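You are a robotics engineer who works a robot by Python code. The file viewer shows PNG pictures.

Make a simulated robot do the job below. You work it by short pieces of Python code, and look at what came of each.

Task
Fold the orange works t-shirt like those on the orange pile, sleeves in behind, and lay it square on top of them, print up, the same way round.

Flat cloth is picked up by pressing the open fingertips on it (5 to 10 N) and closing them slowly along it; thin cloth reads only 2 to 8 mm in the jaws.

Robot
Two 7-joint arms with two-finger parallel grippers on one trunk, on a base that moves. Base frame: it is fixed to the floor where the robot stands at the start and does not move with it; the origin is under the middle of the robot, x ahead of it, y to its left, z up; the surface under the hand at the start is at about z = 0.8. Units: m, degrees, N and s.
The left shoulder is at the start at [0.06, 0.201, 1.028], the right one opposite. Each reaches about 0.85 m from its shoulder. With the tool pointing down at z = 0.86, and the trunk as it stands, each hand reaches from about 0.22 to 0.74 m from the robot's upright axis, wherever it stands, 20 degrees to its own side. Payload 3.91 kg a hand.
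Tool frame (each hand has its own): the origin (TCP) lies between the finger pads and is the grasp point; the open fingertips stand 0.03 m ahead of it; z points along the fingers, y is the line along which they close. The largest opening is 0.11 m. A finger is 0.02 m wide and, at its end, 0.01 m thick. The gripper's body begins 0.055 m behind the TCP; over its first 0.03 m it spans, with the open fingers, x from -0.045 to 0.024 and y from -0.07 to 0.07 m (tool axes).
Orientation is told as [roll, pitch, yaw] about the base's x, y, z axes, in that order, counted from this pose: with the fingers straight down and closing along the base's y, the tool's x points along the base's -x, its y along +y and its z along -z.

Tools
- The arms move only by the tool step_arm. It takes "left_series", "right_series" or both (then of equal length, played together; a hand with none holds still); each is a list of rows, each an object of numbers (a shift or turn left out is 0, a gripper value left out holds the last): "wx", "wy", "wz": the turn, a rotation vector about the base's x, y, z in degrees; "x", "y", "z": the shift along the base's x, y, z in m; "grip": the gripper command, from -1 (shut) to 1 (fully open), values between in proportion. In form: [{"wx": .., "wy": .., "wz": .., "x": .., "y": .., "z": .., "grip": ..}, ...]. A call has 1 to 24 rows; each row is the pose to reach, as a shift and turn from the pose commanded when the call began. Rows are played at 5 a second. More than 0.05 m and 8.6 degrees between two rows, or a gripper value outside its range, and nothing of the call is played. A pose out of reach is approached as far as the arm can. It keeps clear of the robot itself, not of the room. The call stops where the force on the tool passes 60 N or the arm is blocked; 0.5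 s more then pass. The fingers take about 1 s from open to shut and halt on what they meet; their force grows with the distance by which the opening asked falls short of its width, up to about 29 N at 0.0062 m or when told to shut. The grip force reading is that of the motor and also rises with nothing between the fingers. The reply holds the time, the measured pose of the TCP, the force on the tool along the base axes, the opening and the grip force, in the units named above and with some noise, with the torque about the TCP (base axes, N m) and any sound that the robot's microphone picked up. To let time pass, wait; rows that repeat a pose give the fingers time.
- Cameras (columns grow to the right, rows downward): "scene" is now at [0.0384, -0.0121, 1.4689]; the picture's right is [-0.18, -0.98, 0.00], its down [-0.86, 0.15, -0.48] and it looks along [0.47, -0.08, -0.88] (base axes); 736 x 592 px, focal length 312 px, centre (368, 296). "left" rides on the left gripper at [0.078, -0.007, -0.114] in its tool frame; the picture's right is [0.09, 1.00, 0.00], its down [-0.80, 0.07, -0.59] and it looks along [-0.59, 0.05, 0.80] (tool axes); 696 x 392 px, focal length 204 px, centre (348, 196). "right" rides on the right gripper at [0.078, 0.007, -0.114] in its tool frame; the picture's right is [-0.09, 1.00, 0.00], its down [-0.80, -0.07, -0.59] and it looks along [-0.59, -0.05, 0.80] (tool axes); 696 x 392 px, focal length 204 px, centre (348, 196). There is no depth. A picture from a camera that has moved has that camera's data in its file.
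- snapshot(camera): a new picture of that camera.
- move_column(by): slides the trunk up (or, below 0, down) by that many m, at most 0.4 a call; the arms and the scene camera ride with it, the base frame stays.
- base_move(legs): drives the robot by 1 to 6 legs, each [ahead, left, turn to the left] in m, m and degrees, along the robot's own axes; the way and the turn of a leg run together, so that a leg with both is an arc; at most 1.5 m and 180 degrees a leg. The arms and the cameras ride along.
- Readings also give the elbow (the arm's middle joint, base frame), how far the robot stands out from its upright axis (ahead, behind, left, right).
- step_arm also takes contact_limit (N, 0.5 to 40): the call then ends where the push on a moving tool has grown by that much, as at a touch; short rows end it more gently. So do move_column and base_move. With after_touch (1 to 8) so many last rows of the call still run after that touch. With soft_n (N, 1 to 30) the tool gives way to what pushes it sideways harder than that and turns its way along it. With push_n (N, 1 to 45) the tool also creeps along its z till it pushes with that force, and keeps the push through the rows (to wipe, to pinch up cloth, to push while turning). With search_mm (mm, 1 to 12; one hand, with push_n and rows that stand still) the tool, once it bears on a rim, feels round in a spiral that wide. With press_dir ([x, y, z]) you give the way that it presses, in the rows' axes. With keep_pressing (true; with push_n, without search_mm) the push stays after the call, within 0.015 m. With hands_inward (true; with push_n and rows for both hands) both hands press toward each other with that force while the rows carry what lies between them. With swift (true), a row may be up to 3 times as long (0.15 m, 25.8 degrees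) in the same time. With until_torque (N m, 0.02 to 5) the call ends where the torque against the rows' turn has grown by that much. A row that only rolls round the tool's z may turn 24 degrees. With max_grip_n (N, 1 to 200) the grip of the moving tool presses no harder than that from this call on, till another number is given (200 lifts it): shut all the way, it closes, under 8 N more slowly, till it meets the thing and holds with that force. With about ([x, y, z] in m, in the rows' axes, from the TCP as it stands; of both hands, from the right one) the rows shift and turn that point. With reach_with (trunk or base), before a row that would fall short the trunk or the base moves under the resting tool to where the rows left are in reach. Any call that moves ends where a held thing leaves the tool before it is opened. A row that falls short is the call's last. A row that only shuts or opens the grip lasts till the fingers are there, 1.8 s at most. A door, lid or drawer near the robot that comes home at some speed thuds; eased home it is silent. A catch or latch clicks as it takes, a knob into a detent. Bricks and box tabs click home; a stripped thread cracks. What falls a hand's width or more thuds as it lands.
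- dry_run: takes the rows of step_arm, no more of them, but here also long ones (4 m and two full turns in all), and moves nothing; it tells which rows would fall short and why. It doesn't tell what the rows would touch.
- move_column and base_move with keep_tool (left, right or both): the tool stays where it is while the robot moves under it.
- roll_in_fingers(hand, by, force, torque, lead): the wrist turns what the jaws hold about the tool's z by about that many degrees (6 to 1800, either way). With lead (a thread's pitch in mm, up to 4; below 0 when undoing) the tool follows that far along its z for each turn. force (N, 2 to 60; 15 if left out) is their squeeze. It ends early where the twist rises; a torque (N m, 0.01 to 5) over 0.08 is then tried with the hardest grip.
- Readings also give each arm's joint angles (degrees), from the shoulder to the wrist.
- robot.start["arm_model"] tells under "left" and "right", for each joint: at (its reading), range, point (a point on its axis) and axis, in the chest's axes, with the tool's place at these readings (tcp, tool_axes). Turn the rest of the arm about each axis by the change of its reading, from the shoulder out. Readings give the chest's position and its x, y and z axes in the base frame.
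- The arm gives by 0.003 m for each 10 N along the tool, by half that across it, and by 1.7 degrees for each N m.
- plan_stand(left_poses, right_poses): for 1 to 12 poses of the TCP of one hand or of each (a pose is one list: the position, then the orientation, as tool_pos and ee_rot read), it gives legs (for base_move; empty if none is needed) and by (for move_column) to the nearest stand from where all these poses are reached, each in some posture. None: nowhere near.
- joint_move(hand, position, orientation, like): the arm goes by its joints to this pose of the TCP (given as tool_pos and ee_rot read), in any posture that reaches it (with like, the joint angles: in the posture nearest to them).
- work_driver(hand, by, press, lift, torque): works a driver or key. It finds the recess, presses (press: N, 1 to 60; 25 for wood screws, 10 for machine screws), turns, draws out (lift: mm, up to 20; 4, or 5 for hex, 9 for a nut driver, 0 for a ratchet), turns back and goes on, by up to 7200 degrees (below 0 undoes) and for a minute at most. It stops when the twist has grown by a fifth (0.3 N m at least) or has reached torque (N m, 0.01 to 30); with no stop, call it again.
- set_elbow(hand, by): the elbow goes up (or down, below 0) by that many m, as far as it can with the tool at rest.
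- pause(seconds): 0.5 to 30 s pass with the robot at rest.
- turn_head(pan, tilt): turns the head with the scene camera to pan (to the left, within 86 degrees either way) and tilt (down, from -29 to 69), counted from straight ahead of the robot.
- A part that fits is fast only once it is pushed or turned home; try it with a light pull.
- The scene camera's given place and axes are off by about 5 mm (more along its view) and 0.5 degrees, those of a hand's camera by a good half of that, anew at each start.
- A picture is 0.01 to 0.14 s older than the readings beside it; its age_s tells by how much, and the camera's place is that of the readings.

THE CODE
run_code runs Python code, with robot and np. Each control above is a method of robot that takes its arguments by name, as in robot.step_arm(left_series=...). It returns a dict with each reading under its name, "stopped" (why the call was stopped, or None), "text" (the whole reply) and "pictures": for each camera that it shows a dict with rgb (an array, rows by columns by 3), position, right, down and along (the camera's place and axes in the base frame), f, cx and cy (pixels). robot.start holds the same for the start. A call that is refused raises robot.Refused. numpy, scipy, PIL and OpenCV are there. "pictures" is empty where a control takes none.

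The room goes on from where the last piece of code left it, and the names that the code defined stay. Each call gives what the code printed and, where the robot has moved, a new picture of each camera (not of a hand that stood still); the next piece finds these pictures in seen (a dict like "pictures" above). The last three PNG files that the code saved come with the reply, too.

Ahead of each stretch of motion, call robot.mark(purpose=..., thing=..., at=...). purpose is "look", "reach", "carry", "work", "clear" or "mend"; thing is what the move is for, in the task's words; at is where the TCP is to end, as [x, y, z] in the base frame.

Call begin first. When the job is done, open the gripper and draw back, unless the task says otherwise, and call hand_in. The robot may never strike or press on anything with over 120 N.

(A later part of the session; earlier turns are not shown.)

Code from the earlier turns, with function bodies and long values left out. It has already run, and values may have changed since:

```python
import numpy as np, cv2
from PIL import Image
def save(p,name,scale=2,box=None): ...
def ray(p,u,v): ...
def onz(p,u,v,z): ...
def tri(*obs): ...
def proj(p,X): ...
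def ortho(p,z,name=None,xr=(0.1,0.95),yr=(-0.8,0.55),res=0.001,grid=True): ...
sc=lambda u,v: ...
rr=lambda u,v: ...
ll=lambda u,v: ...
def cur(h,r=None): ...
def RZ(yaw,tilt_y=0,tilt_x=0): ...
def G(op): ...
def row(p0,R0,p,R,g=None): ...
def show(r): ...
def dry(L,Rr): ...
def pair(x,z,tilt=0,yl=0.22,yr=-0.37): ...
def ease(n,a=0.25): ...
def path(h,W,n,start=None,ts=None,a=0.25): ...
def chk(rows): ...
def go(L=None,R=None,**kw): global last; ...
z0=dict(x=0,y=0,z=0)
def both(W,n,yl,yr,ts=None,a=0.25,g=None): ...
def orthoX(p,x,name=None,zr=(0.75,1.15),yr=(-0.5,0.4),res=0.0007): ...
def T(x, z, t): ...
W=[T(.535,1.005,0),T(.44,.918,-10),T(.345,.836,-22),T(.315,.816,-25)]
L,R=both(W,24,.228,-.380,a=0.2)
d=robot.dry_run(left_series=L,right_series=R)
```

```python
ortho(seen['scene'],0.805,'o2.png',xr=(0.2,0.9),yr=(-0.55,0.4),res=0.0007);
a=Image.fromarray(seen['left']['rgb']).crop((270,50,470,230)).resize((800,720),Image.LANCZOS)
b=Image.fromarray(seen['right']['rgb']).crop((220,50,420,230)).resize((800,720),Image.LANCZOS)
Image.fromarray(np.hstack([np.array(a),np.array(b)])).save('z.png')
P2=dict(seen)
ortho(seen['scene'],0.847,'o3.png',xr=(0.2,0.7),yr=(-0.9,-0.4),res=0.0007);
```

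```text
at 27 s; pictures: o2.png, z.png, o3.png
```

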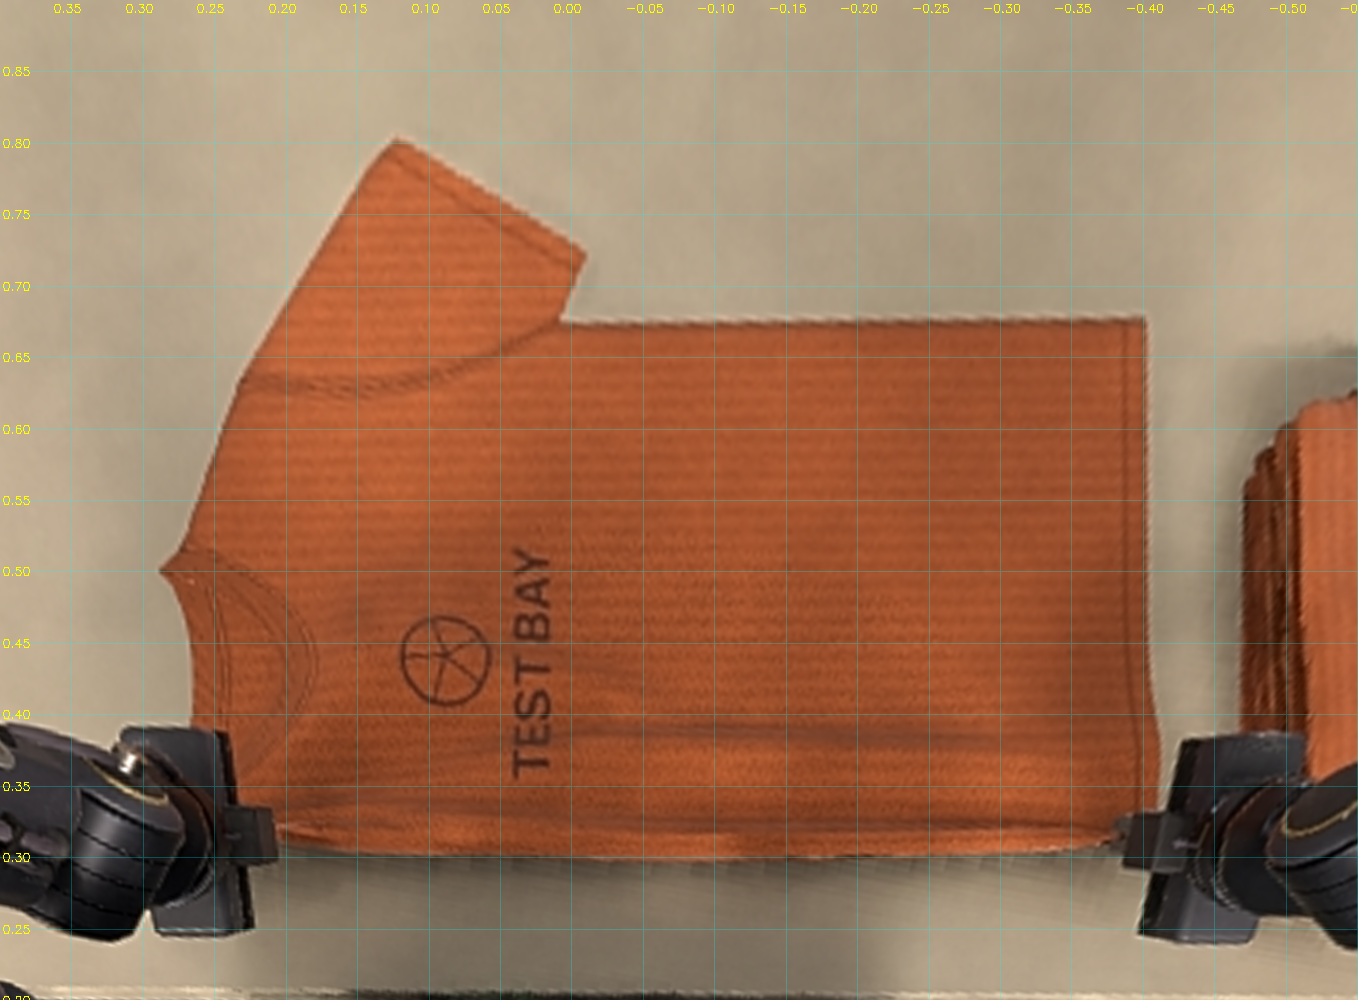

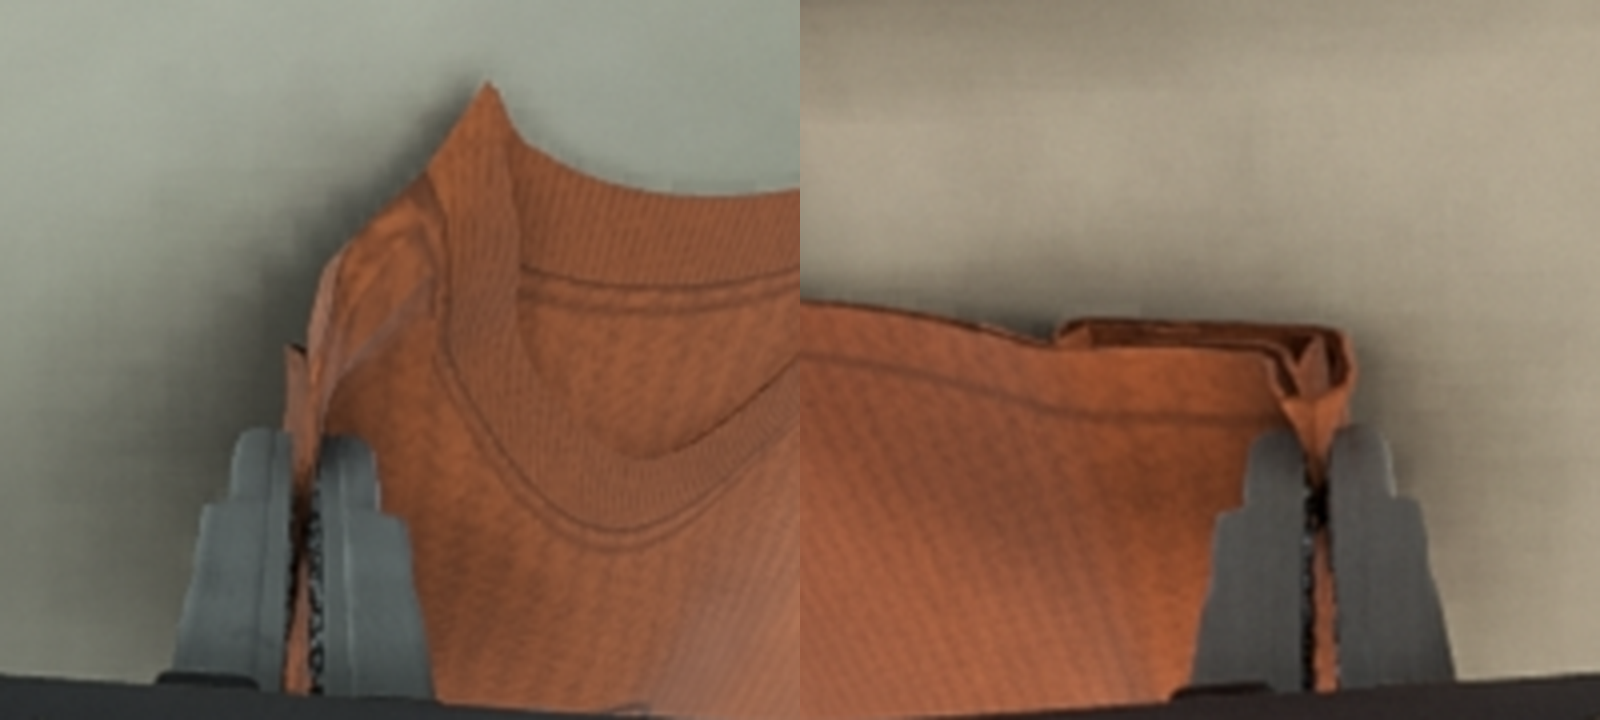

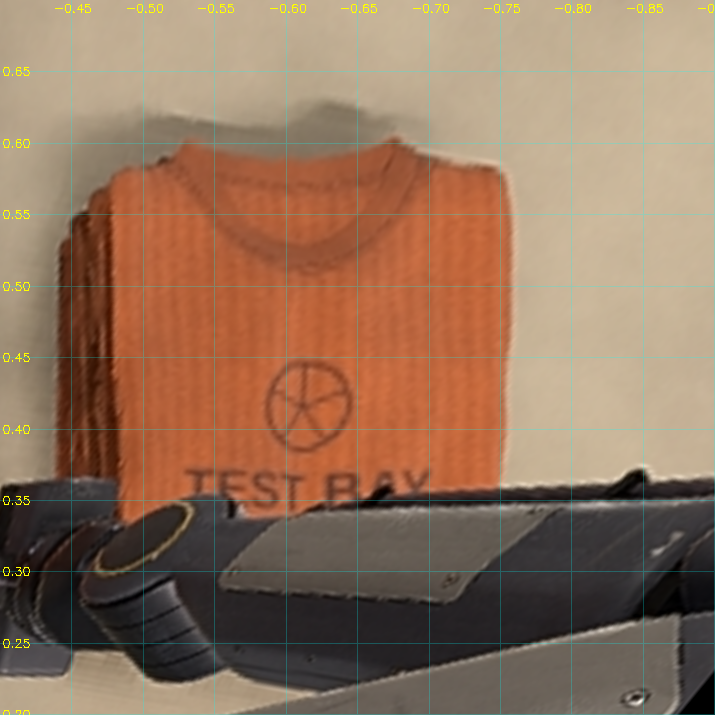

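```python
robot.mark(purpose='clear',thing='orange works t-shirt, near fold',at=[.292,.228,.90])
g=G(0.028)
def rel(sg):
    rows=[dict(grip=g)]
    for dx,dz,w in[(-.003,.007,0),(-.008,.02,1),(-.012,.036,3),(-.012,.05,6),(-.01,.056,8)]:
        rows.append(dict(x=dx*sg,z=dz,wy=w*sg,grip=g))
    return rows
rows=rel(1)
d=robot.dry_run(left_series=rows,right_series=rows);print(d['text'])
if 'every row' in d['text']:
    r=go(rows,rows)
```

```text
every row is in reach
t 29.5 stopped None
left [0.2925, 0.2282, 0.9001] [17.1, -0.1, -89.7] F [-0.1, 0.2, -0.1] op 0.0279 0.0 q [-5.3, 0.9, -6.0, 147.0, -55.1, 23.1, -43.6] elb [0.065, 0.317, 1.345]
right [0.2917, -0.3798, 0.9005] [-17.0, -0.1, 90.2] F [0.0, 1.1, 0.0] op 0.0282 0.1 q [90.8, -1.5, 50.0, 133.7, -5.8, 21.6, -128.9] elb [0.06, -0.309, 1.348]
base [-0.0005, 0.002, 0.1] chest [0.0008, -0.0002, 1.0276]
at 29 s; pictures: scene, right, left
```

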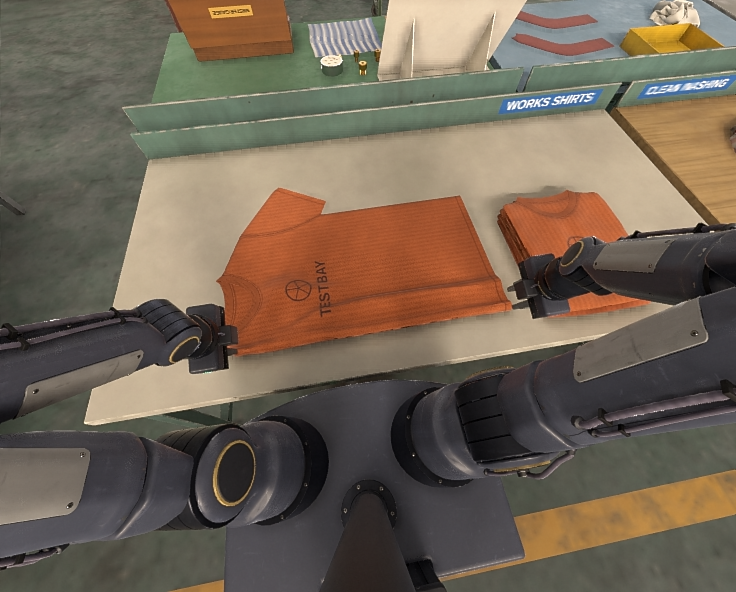

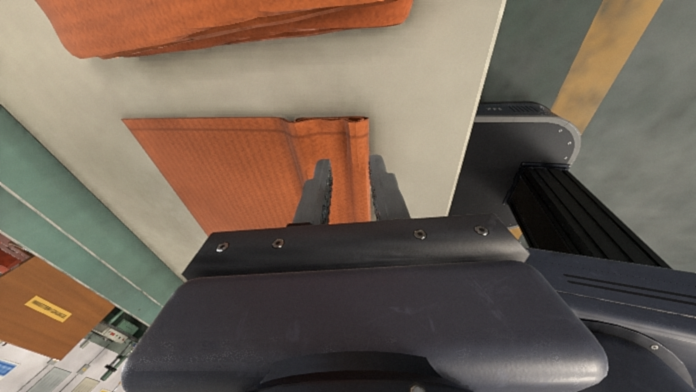

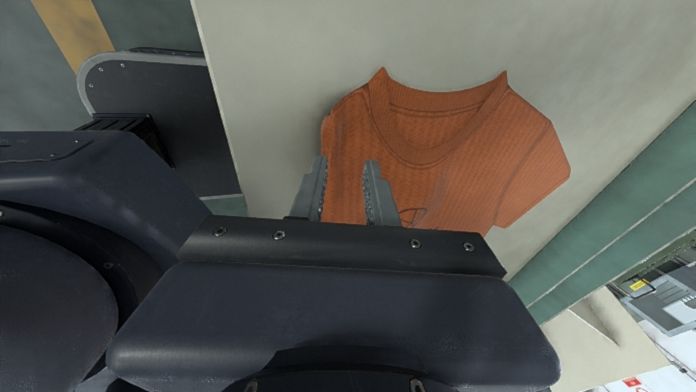

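```python
P3=dict(seen)
ortho(seen['scene'],0.805,'o2.png',xr=(0.2,0.9),yr=(-0.55,0.4),res=0.0007);
a=ortho(seen['left'],0.805,None,xr=(0.2,0.85),yr=(-0.05,0.35),res=0.0006)
b=ortho(seen['right'],0.805,None,xr=(0.2,0.85),yr=(-0.55,-0.15),res=0.0006)
Image.fromarray(np.hstack([a,b])).save('o1.png')
```

```text
at 29 s; pictures: o2.png, o1.png
```

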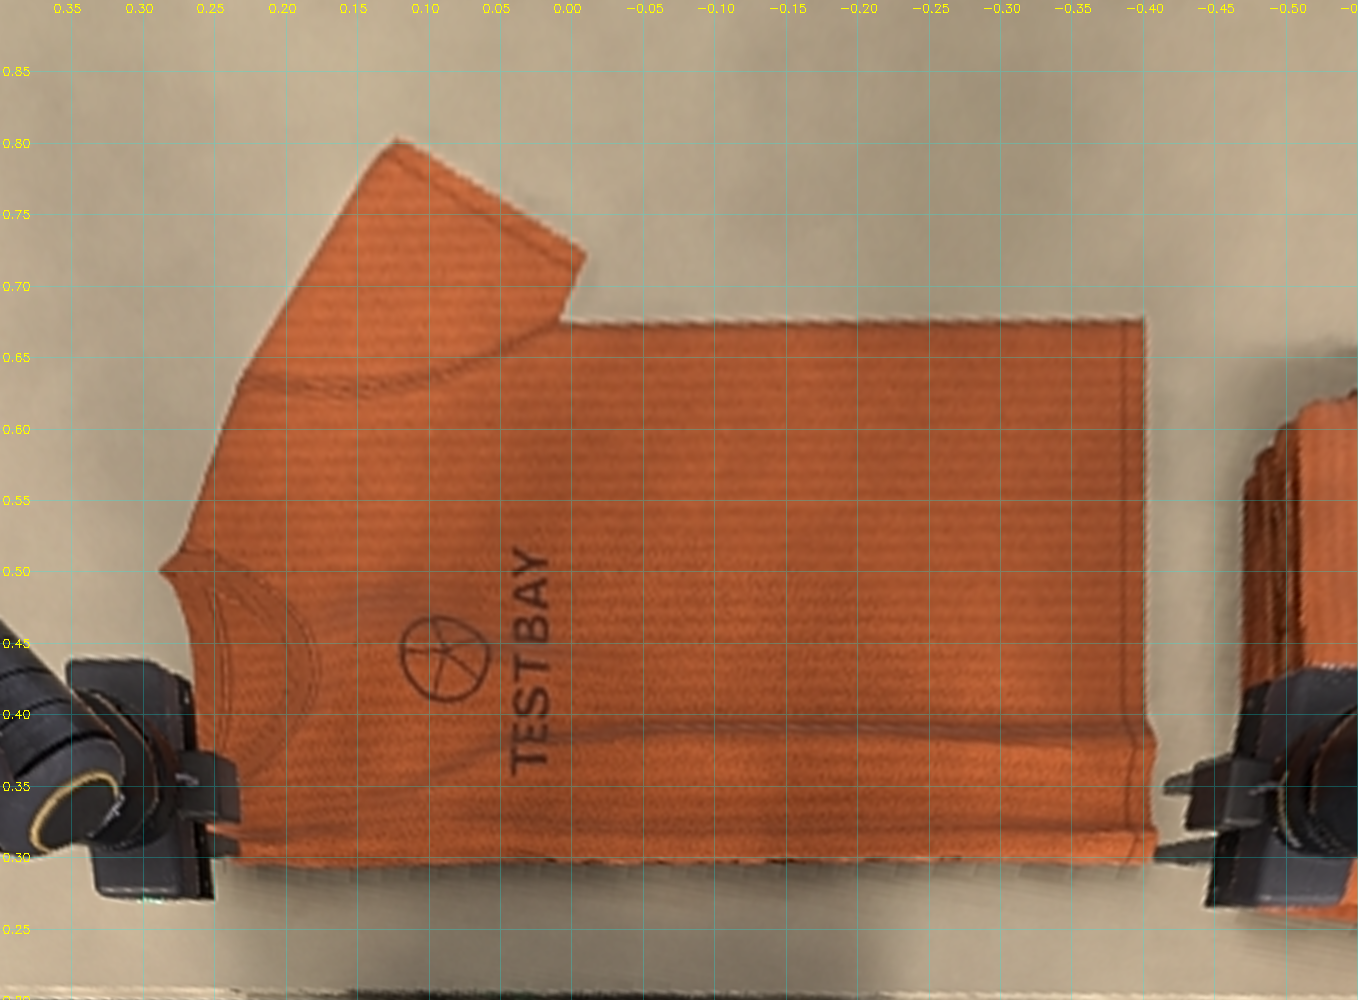

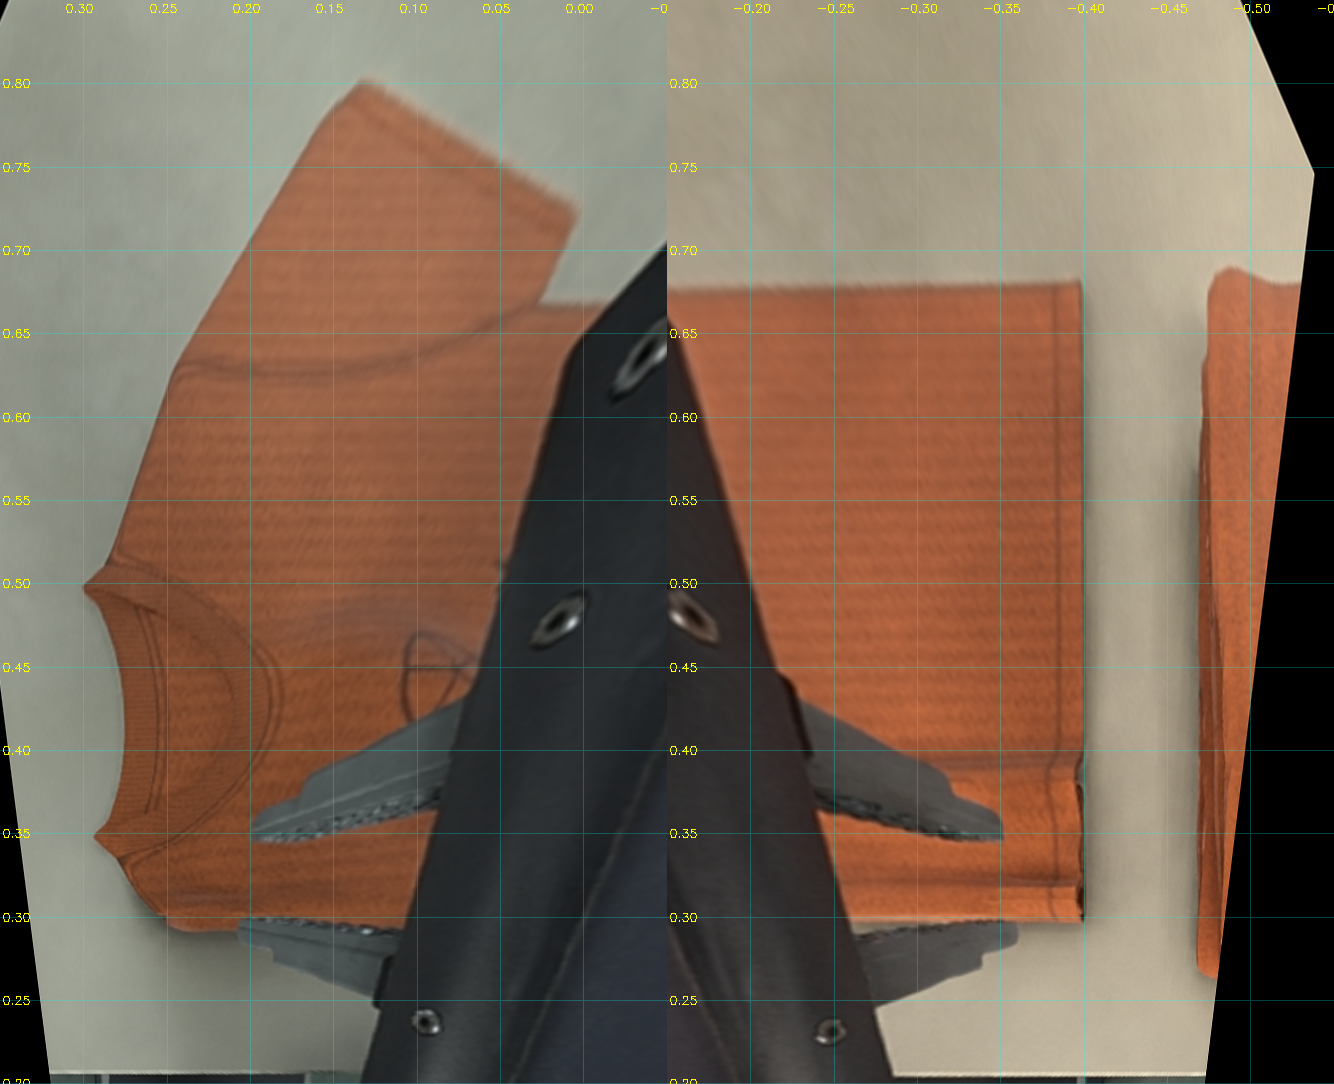

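```python
g=G(0.056)
XL,XR,YL,YR=.574,.581,.226,-.374
L=path('left',[((.42,.227,.905),RZ(-90,-6),g),((XL-.012,YL,.875),RZ(-90),g),((XL,YL,.837),RZ(-90),g)],14)
R=path('right',[((.42,-.378,.905),RZ(90,-6),g),((XR-.012,YR,.875),RZ(90),g),((XR,YR,.837),RZ(90),g)],14)
print(chk(L),chk(R))
d=robot.dry_run(left_series=L,right_series=R);print(d['text'])
if 'every row' in d['text']:
    robot.mark(purpose='reach',thing='orange works t-shirt, far fold line at shoulder and hem',at=[XL,YL,.833])
    r=go(L,R)
    r=go([z0]*4,[z0]*4,push_n=7)
```

```text
(np.float64(0.0329), np.float64(2.45)) (np.float64(0.0338), np.float64(2.48))
every row is in reach
t 32.6 stopped None
left [0.5737, 0.2262, 0.8369] [-0.3, 0.1, -90.2] F [-0.3, 0.1, -0.1] op 0.0558 0.1 q [2.9, 51.2, 1.5, 75.9, -26.2, 55.2, -76.6] elb [0.323, 0.286, 1.222]
right [0.5812, -0.3746, 0.8354] [0.0, 0.1, 90.0] F [0.0, 0.2, -0.4] op 0.0564 0.0 q [35.8, 56.4, 38.2, 65.6, -55.2, 70.3, -80.8] elb [0.288, -0.42, 1.147]
base [-0.0005, 0.002, 0.1] chest [0.0028, -0.0005, 1.0276]
t 33.6 stopped None
left [0.5738, 0.226, 0.8333] [-0.1, 0.1, -90.3] F [-1.3, 0.2, 8.3] op 0.0558 0.2 q [3.0, 51.8, 1.4, 75.8, -26.3, 54.7, -76.6] elb [0.325, 0.286, 1.22]
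right [0.5814, -0.3747, 0.8324] [-0.1, 0.2, 89.9] F [-1.4, 0.2, 7.8] op 0.0564 0.1 q [35.6, 56.9, 38.0, 65.3, -55.4, 69.9, -80.8] elb [0.29, -0.42, 1.145]
base [-0.0005, 0.002, 0.1] chest [0.0015, -0.0004, 1.0278]
at 34 s; pictures: scene, right, left
```

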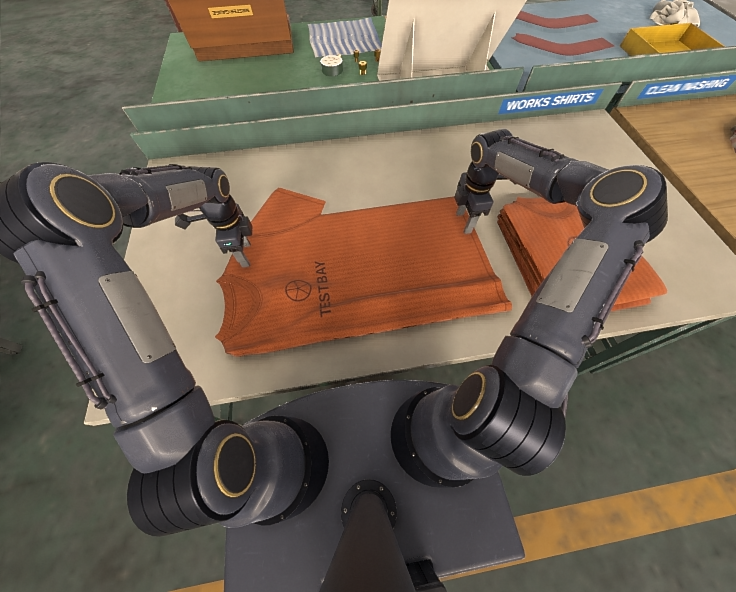

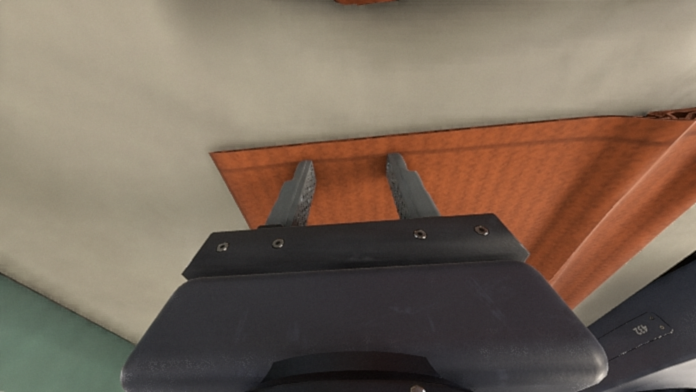

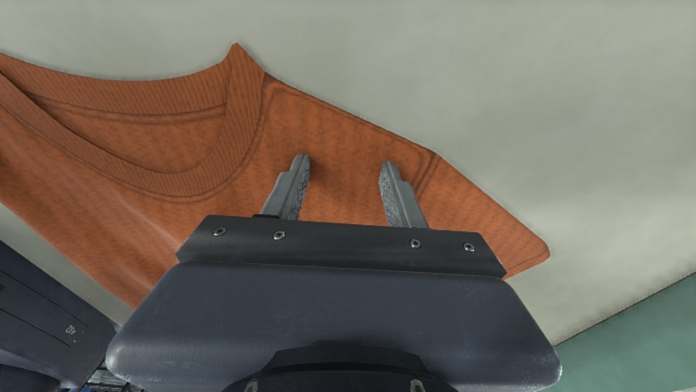

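```python
ops=np.linspace(0.056,0,15)[1:]
rows=[]
prev=0.056
for o in ops:
    rows.append(dict(x=-float(min(0.024,(0.056-prev)/2+0.0003)),grip=G(o)));prev=o
rows+=[dict(x=-0.024,grip=-1.0)]*2
r=go(rows,rows,push_n=7)
```

```text
t 37.9 stopped None
left [0.5513, 0.2263, 0.8335] [-0.3, 0.3, -90.2] F [1.6, -0.4, 6.1] op 0.0042 18.1 q [2.8, 48.7, 0.9, 82.0, -27.0, 51.9, -75.1] elb [0.314, 0.289, 1.233]
right [0.5585, -0.3742, 0.8326] [-0.2, 0.2, 90.1] F [1.0, 0.3, 6.6] op 0.0033 28.7 q [38.2, 53.4, 37.9, 72.4, -55.0, 67.0, -79.0] elb [0.273, -0.428, 1.16]
base [-0.0005, 0.002, 0.1] chest [0.002, -0.0005, 1.0275]
at 38 s; pictures: scene, right, left
```

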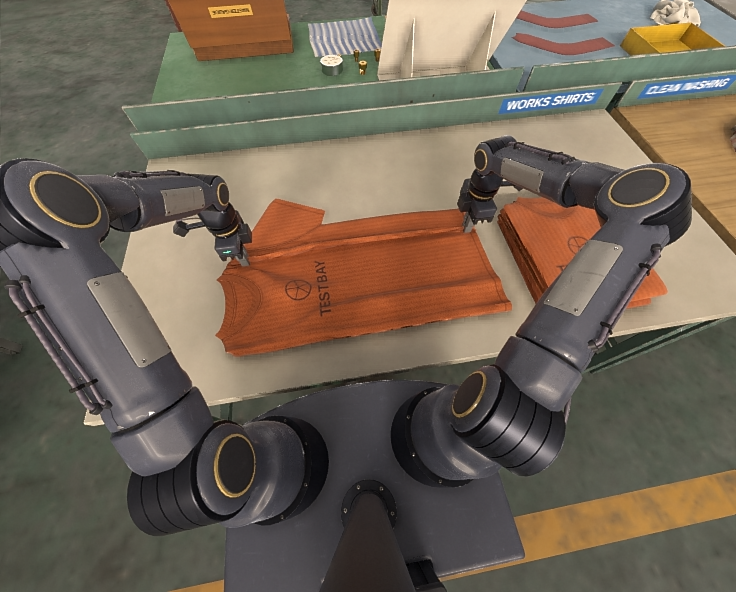

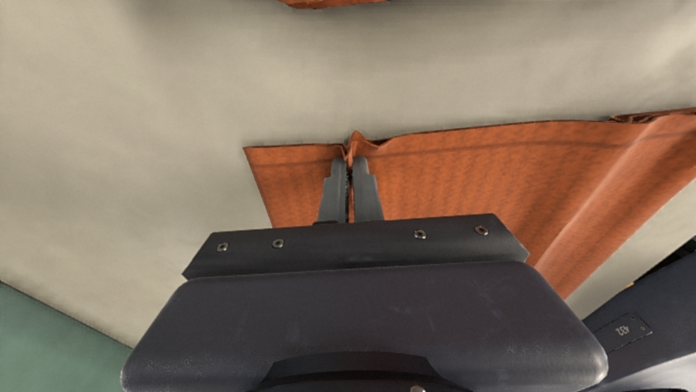

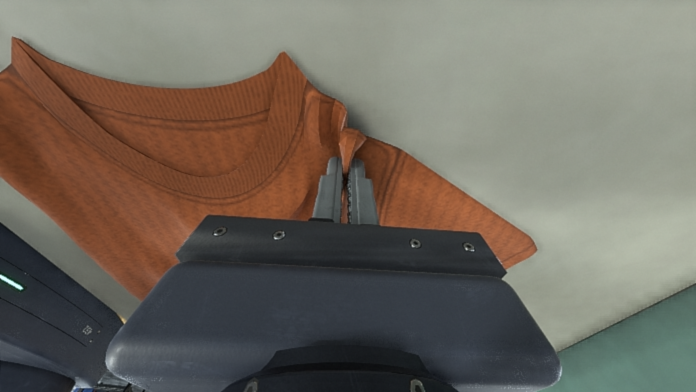

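```python
a=Image.fromarray(seen['left']['rgb']).crop((270,70,430,230)).resize((800,800),Image.LANCZOS)
b=Image.fromarray(seen['right']['rgb']).crop((270,70,430,230)).resize((800,800),Image.LANCZOS)
Image.fromarray(np.hstack([np.array(a),np.array(b)])).save('z.png')
ortho(seen['scene'],0.805,'o2.png',xr=(0.2,0.9),yr=(-0.55,0.4),res=0.0007);
def both2(W,n,yl,yr,dxr=0.007,ts=None,a=0.25,g=None):
    L=path('left',[((x,yl,z),RZ(-90,t),g) for x,z,t in W],n,ts=ts,a=a)
    R=path('right',[((x+dxr,yr,z),RZ(90,t),g) for x,z,t in W],n,ts=ts,a=a)
    print(chk(L),chk(R));return L,R
W=[T(.545,.835,0),T(.485,.915,0),T(.40,.995,0),T(.338,1.036,0)]
L,R=both2(W,20,.228,-.377)
print(robot.dry_run(left_series=L,right_series=R)['text'])
```

```text
(np.float64(0.0214), np.float64(0.17)) (np.float64(0.0214), np.float64(0.11))
every row is in reach
at 38 s; pictures: scene, z.png, o2.png
```

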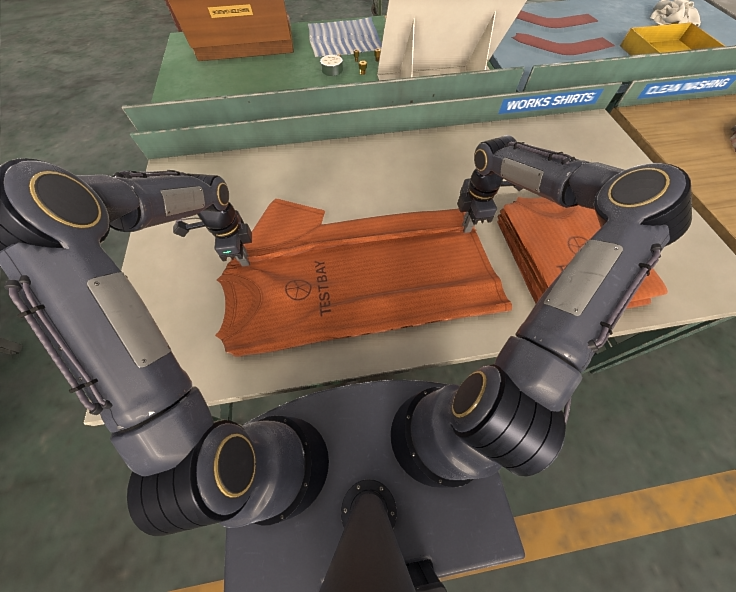

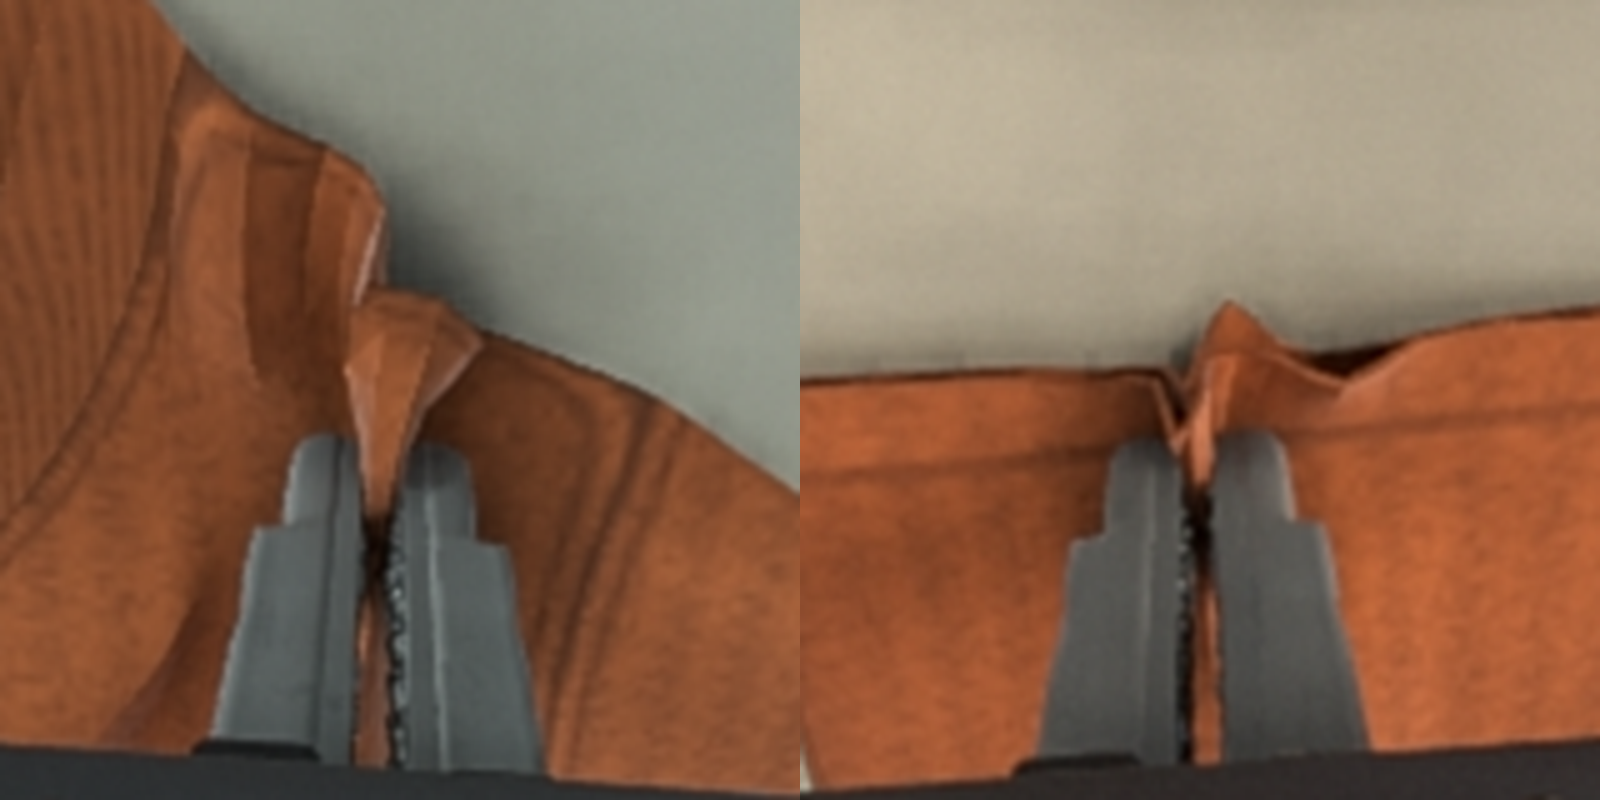

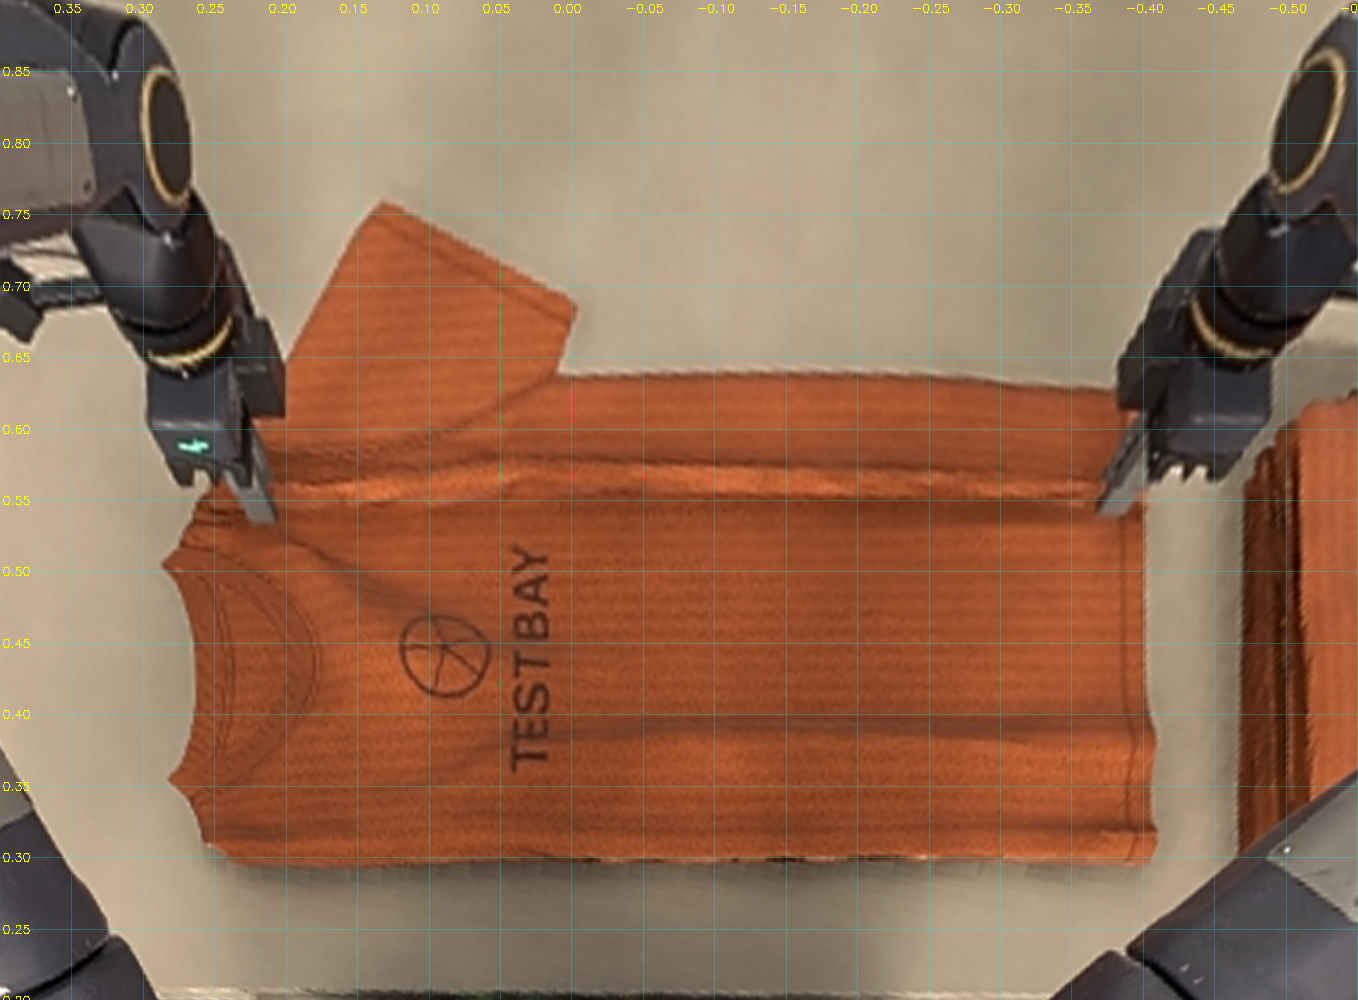

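```python
robot.mark(purpose='work',thing='orange works t-shirt: fold far sleeve and side in behind',at=[.56,.228,.845])
r=go(L,R)
```

```text
t 42.5 stopped None
left [0.3366, 0.2275, 1.0627] [-0.2, -0.4, -90.3] F [0.1, -0.8, -0.7] op 0.0042 18.1 q [-4.1, -2.2, 7.1, 111.4, -19.6, 75.7, -73.3] elb [0.047, 0.318, 1.345]
right [0.3438, -0.377, 1.0632] [0.5, 0.0, 89.9] F [-0.2, 0.9, -0.8] op 0.0033 28.7 q [65.2, -3.0, 47.0, 101.6, -17.6, 75.1, -104.2] elb [0.053, -0.302, 1.351]
base [-0.0005, 0.002, 0.1] chest [0.0011, -0.0003, 1.028]
at 42 s; pictures: scene, right, left
```

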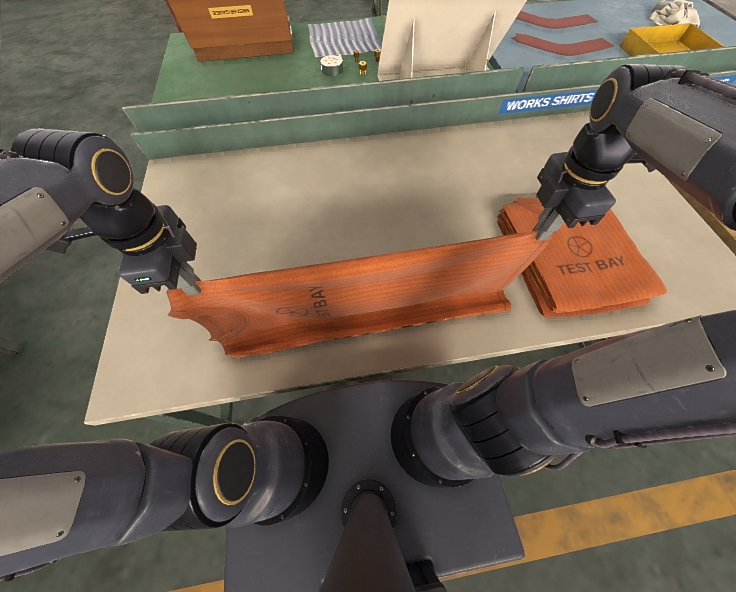

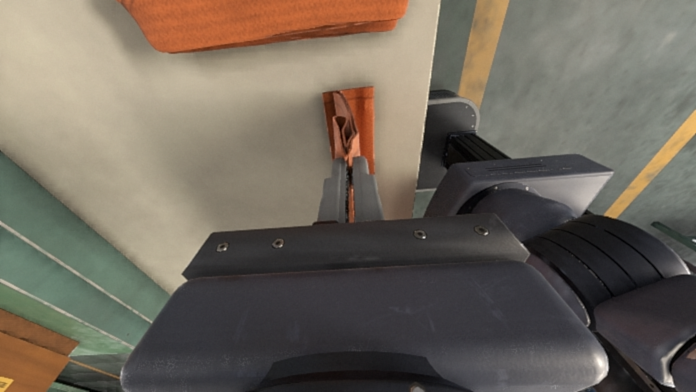

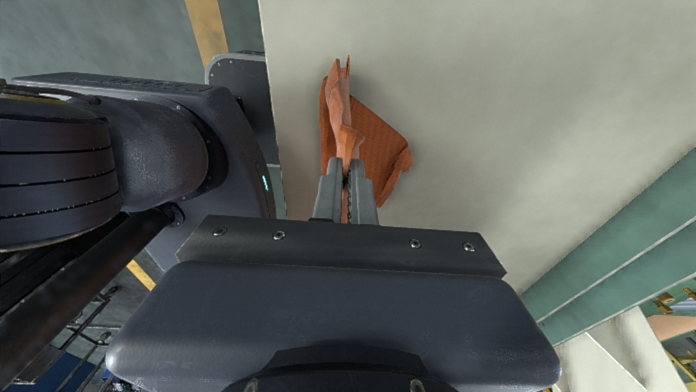

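```python
P4=dict(seen)
a=Image.fromarray(seen['left']['rgb']).crop((280,40,460,230)).resize((900,950),Image.LANCZOS)
b=Image.fromarray(seen['right']['rgb']).crop((260,40,440,230)).resize((900,950),Image.LANCZOS)
Image.fromarray(np.hstack([np.array(a),np.array(b)])).save('z.png')
a=ortho(seen['left'],0.805,None,xr=(0.2,0.65),yr=(-0.1,0.35),res=0.0006)
b=ortho(seen['right'],0.805,None,xr=(0.2,0.65),yr=(-0.55,-0.15),res=0.0006)
Image.fromarray(np.hstack([a,b])).save('o1.png')
save(seen['scene'],'s.png',4,(150,200,570,380))
```

```text
at 42 s; pictures: z.png, o1.png, s.png
```

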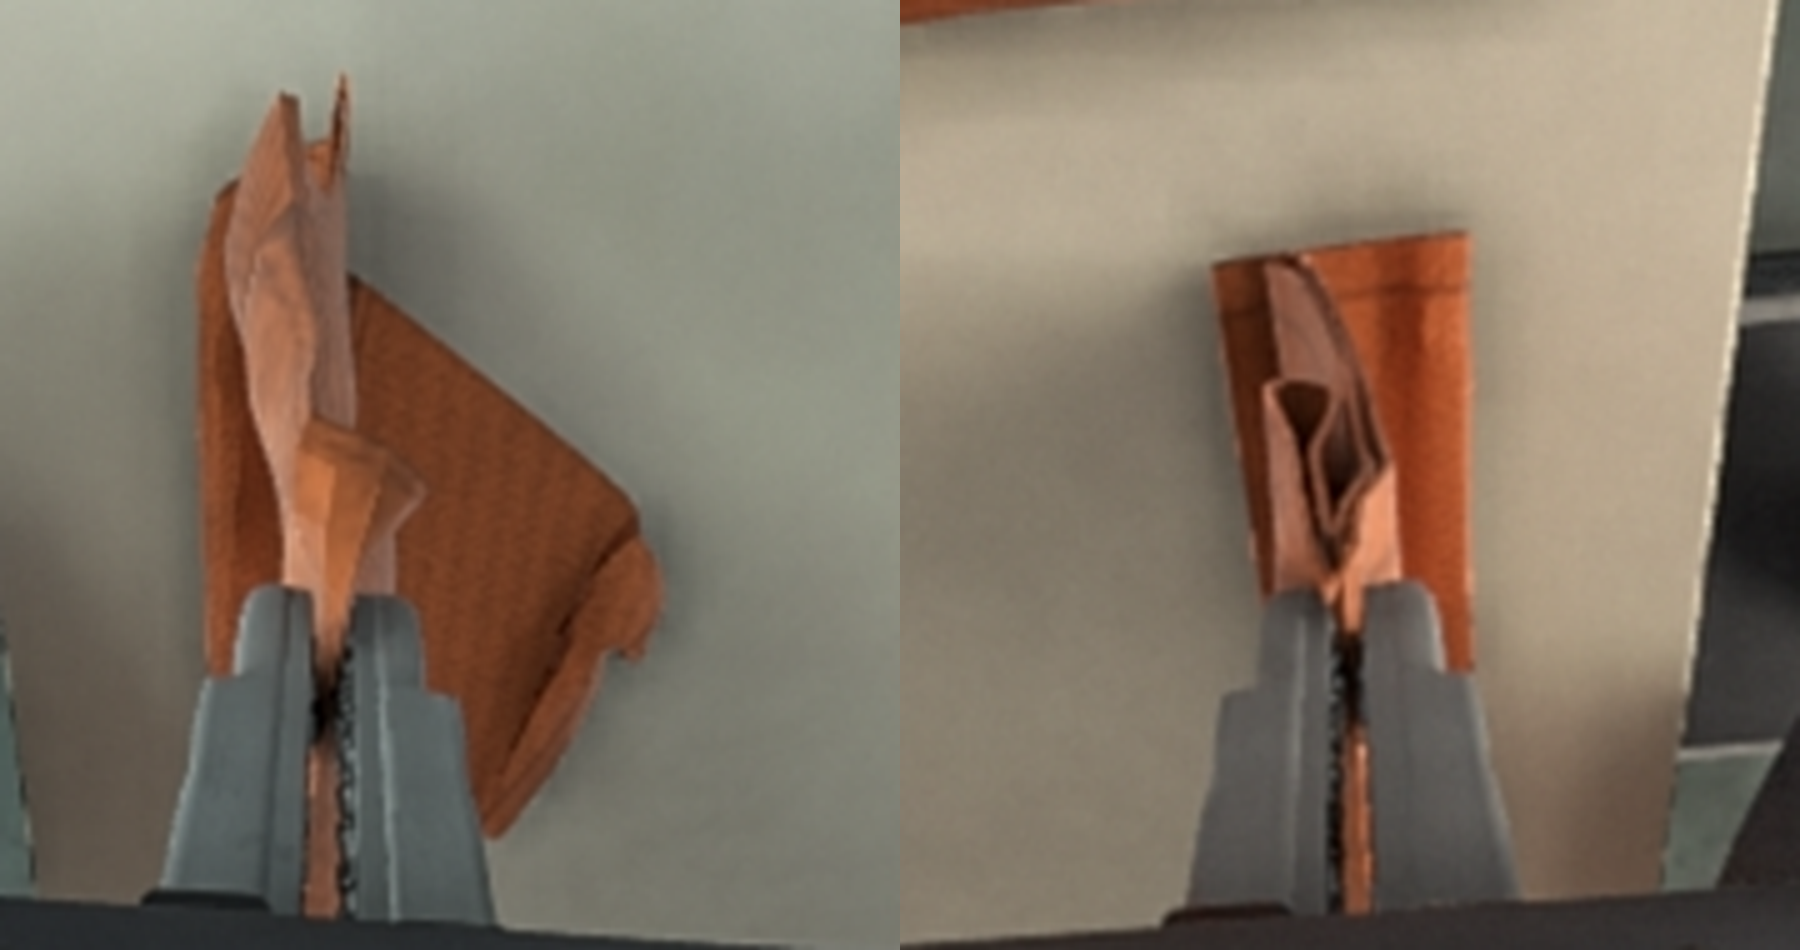

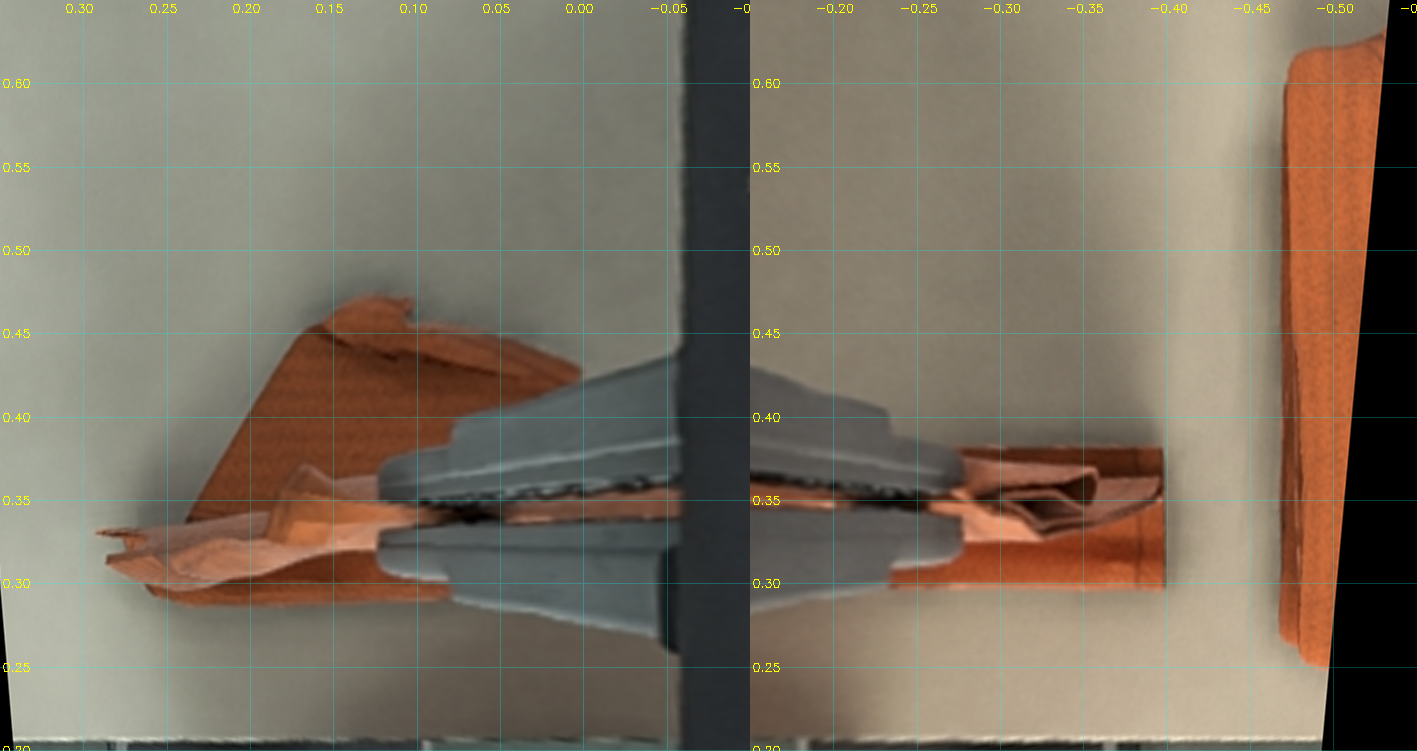

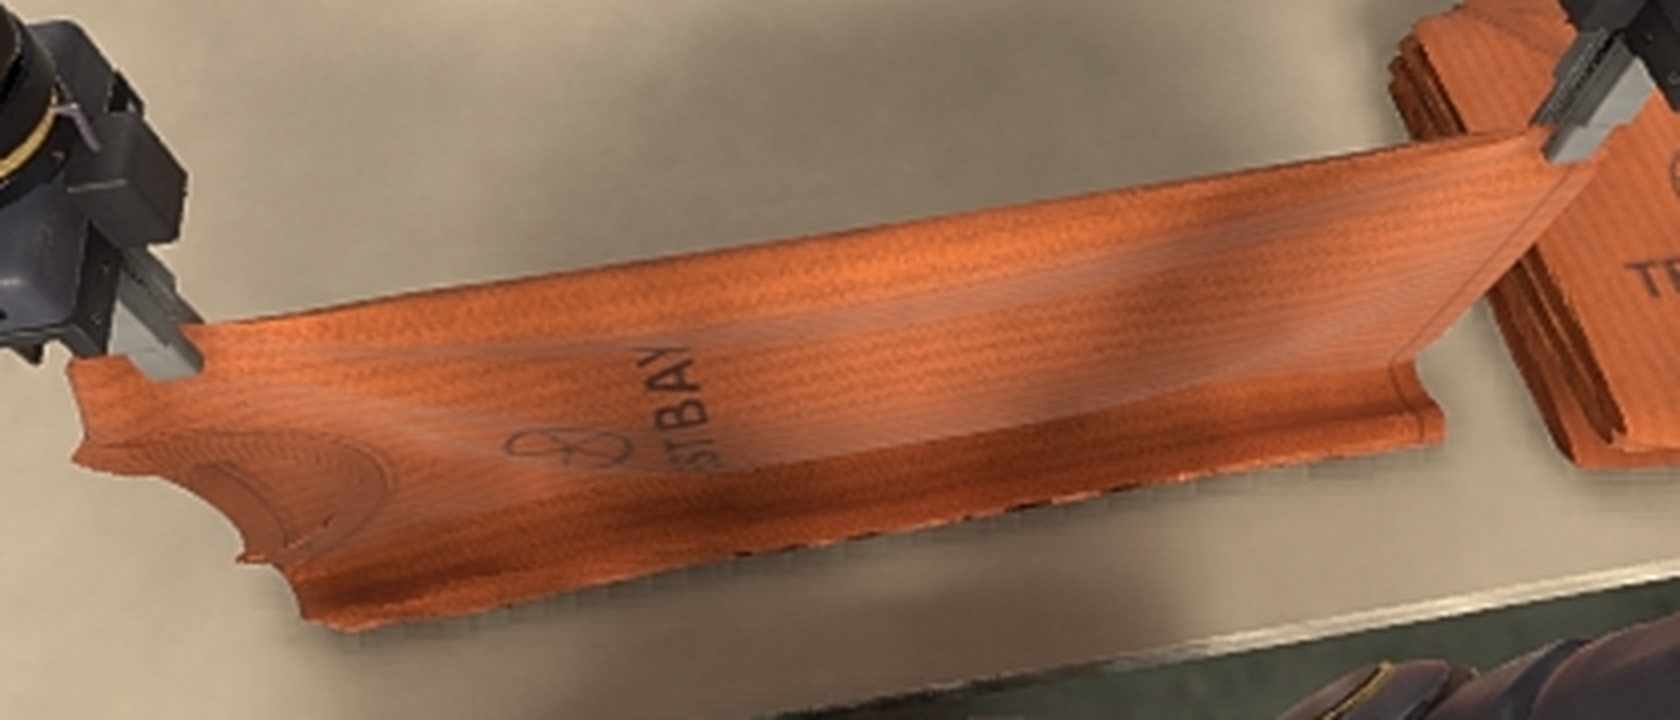

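```python
def avg(cam,n=6):
    ps=[robot.snapshot(camera=cam)['pictures'][cam] for _ in range(n)]
    p=dict(ps[-1]);p['rgb']=np.mean([q['rgb'].astype(float) for q in ps],0).round().astype(np.uint8);return p
pl=avg('left')
im=pl['rgb'][110:215,345:425].astype(float)
im=np.clip((im/255)**0.75*1.35*255-30,0,255).astype(np.uint8)
Image.fromarray(im).resize((960,1260),Image.BICUBIC).save('z.png')
ortho(P4['scene'],0.847,'o3.png',xr=(0.2,0.7),yr=(-0.9,-0.4),res=0.0005);
```

```text
at 43 s; pictures: z.png, o3.png
```

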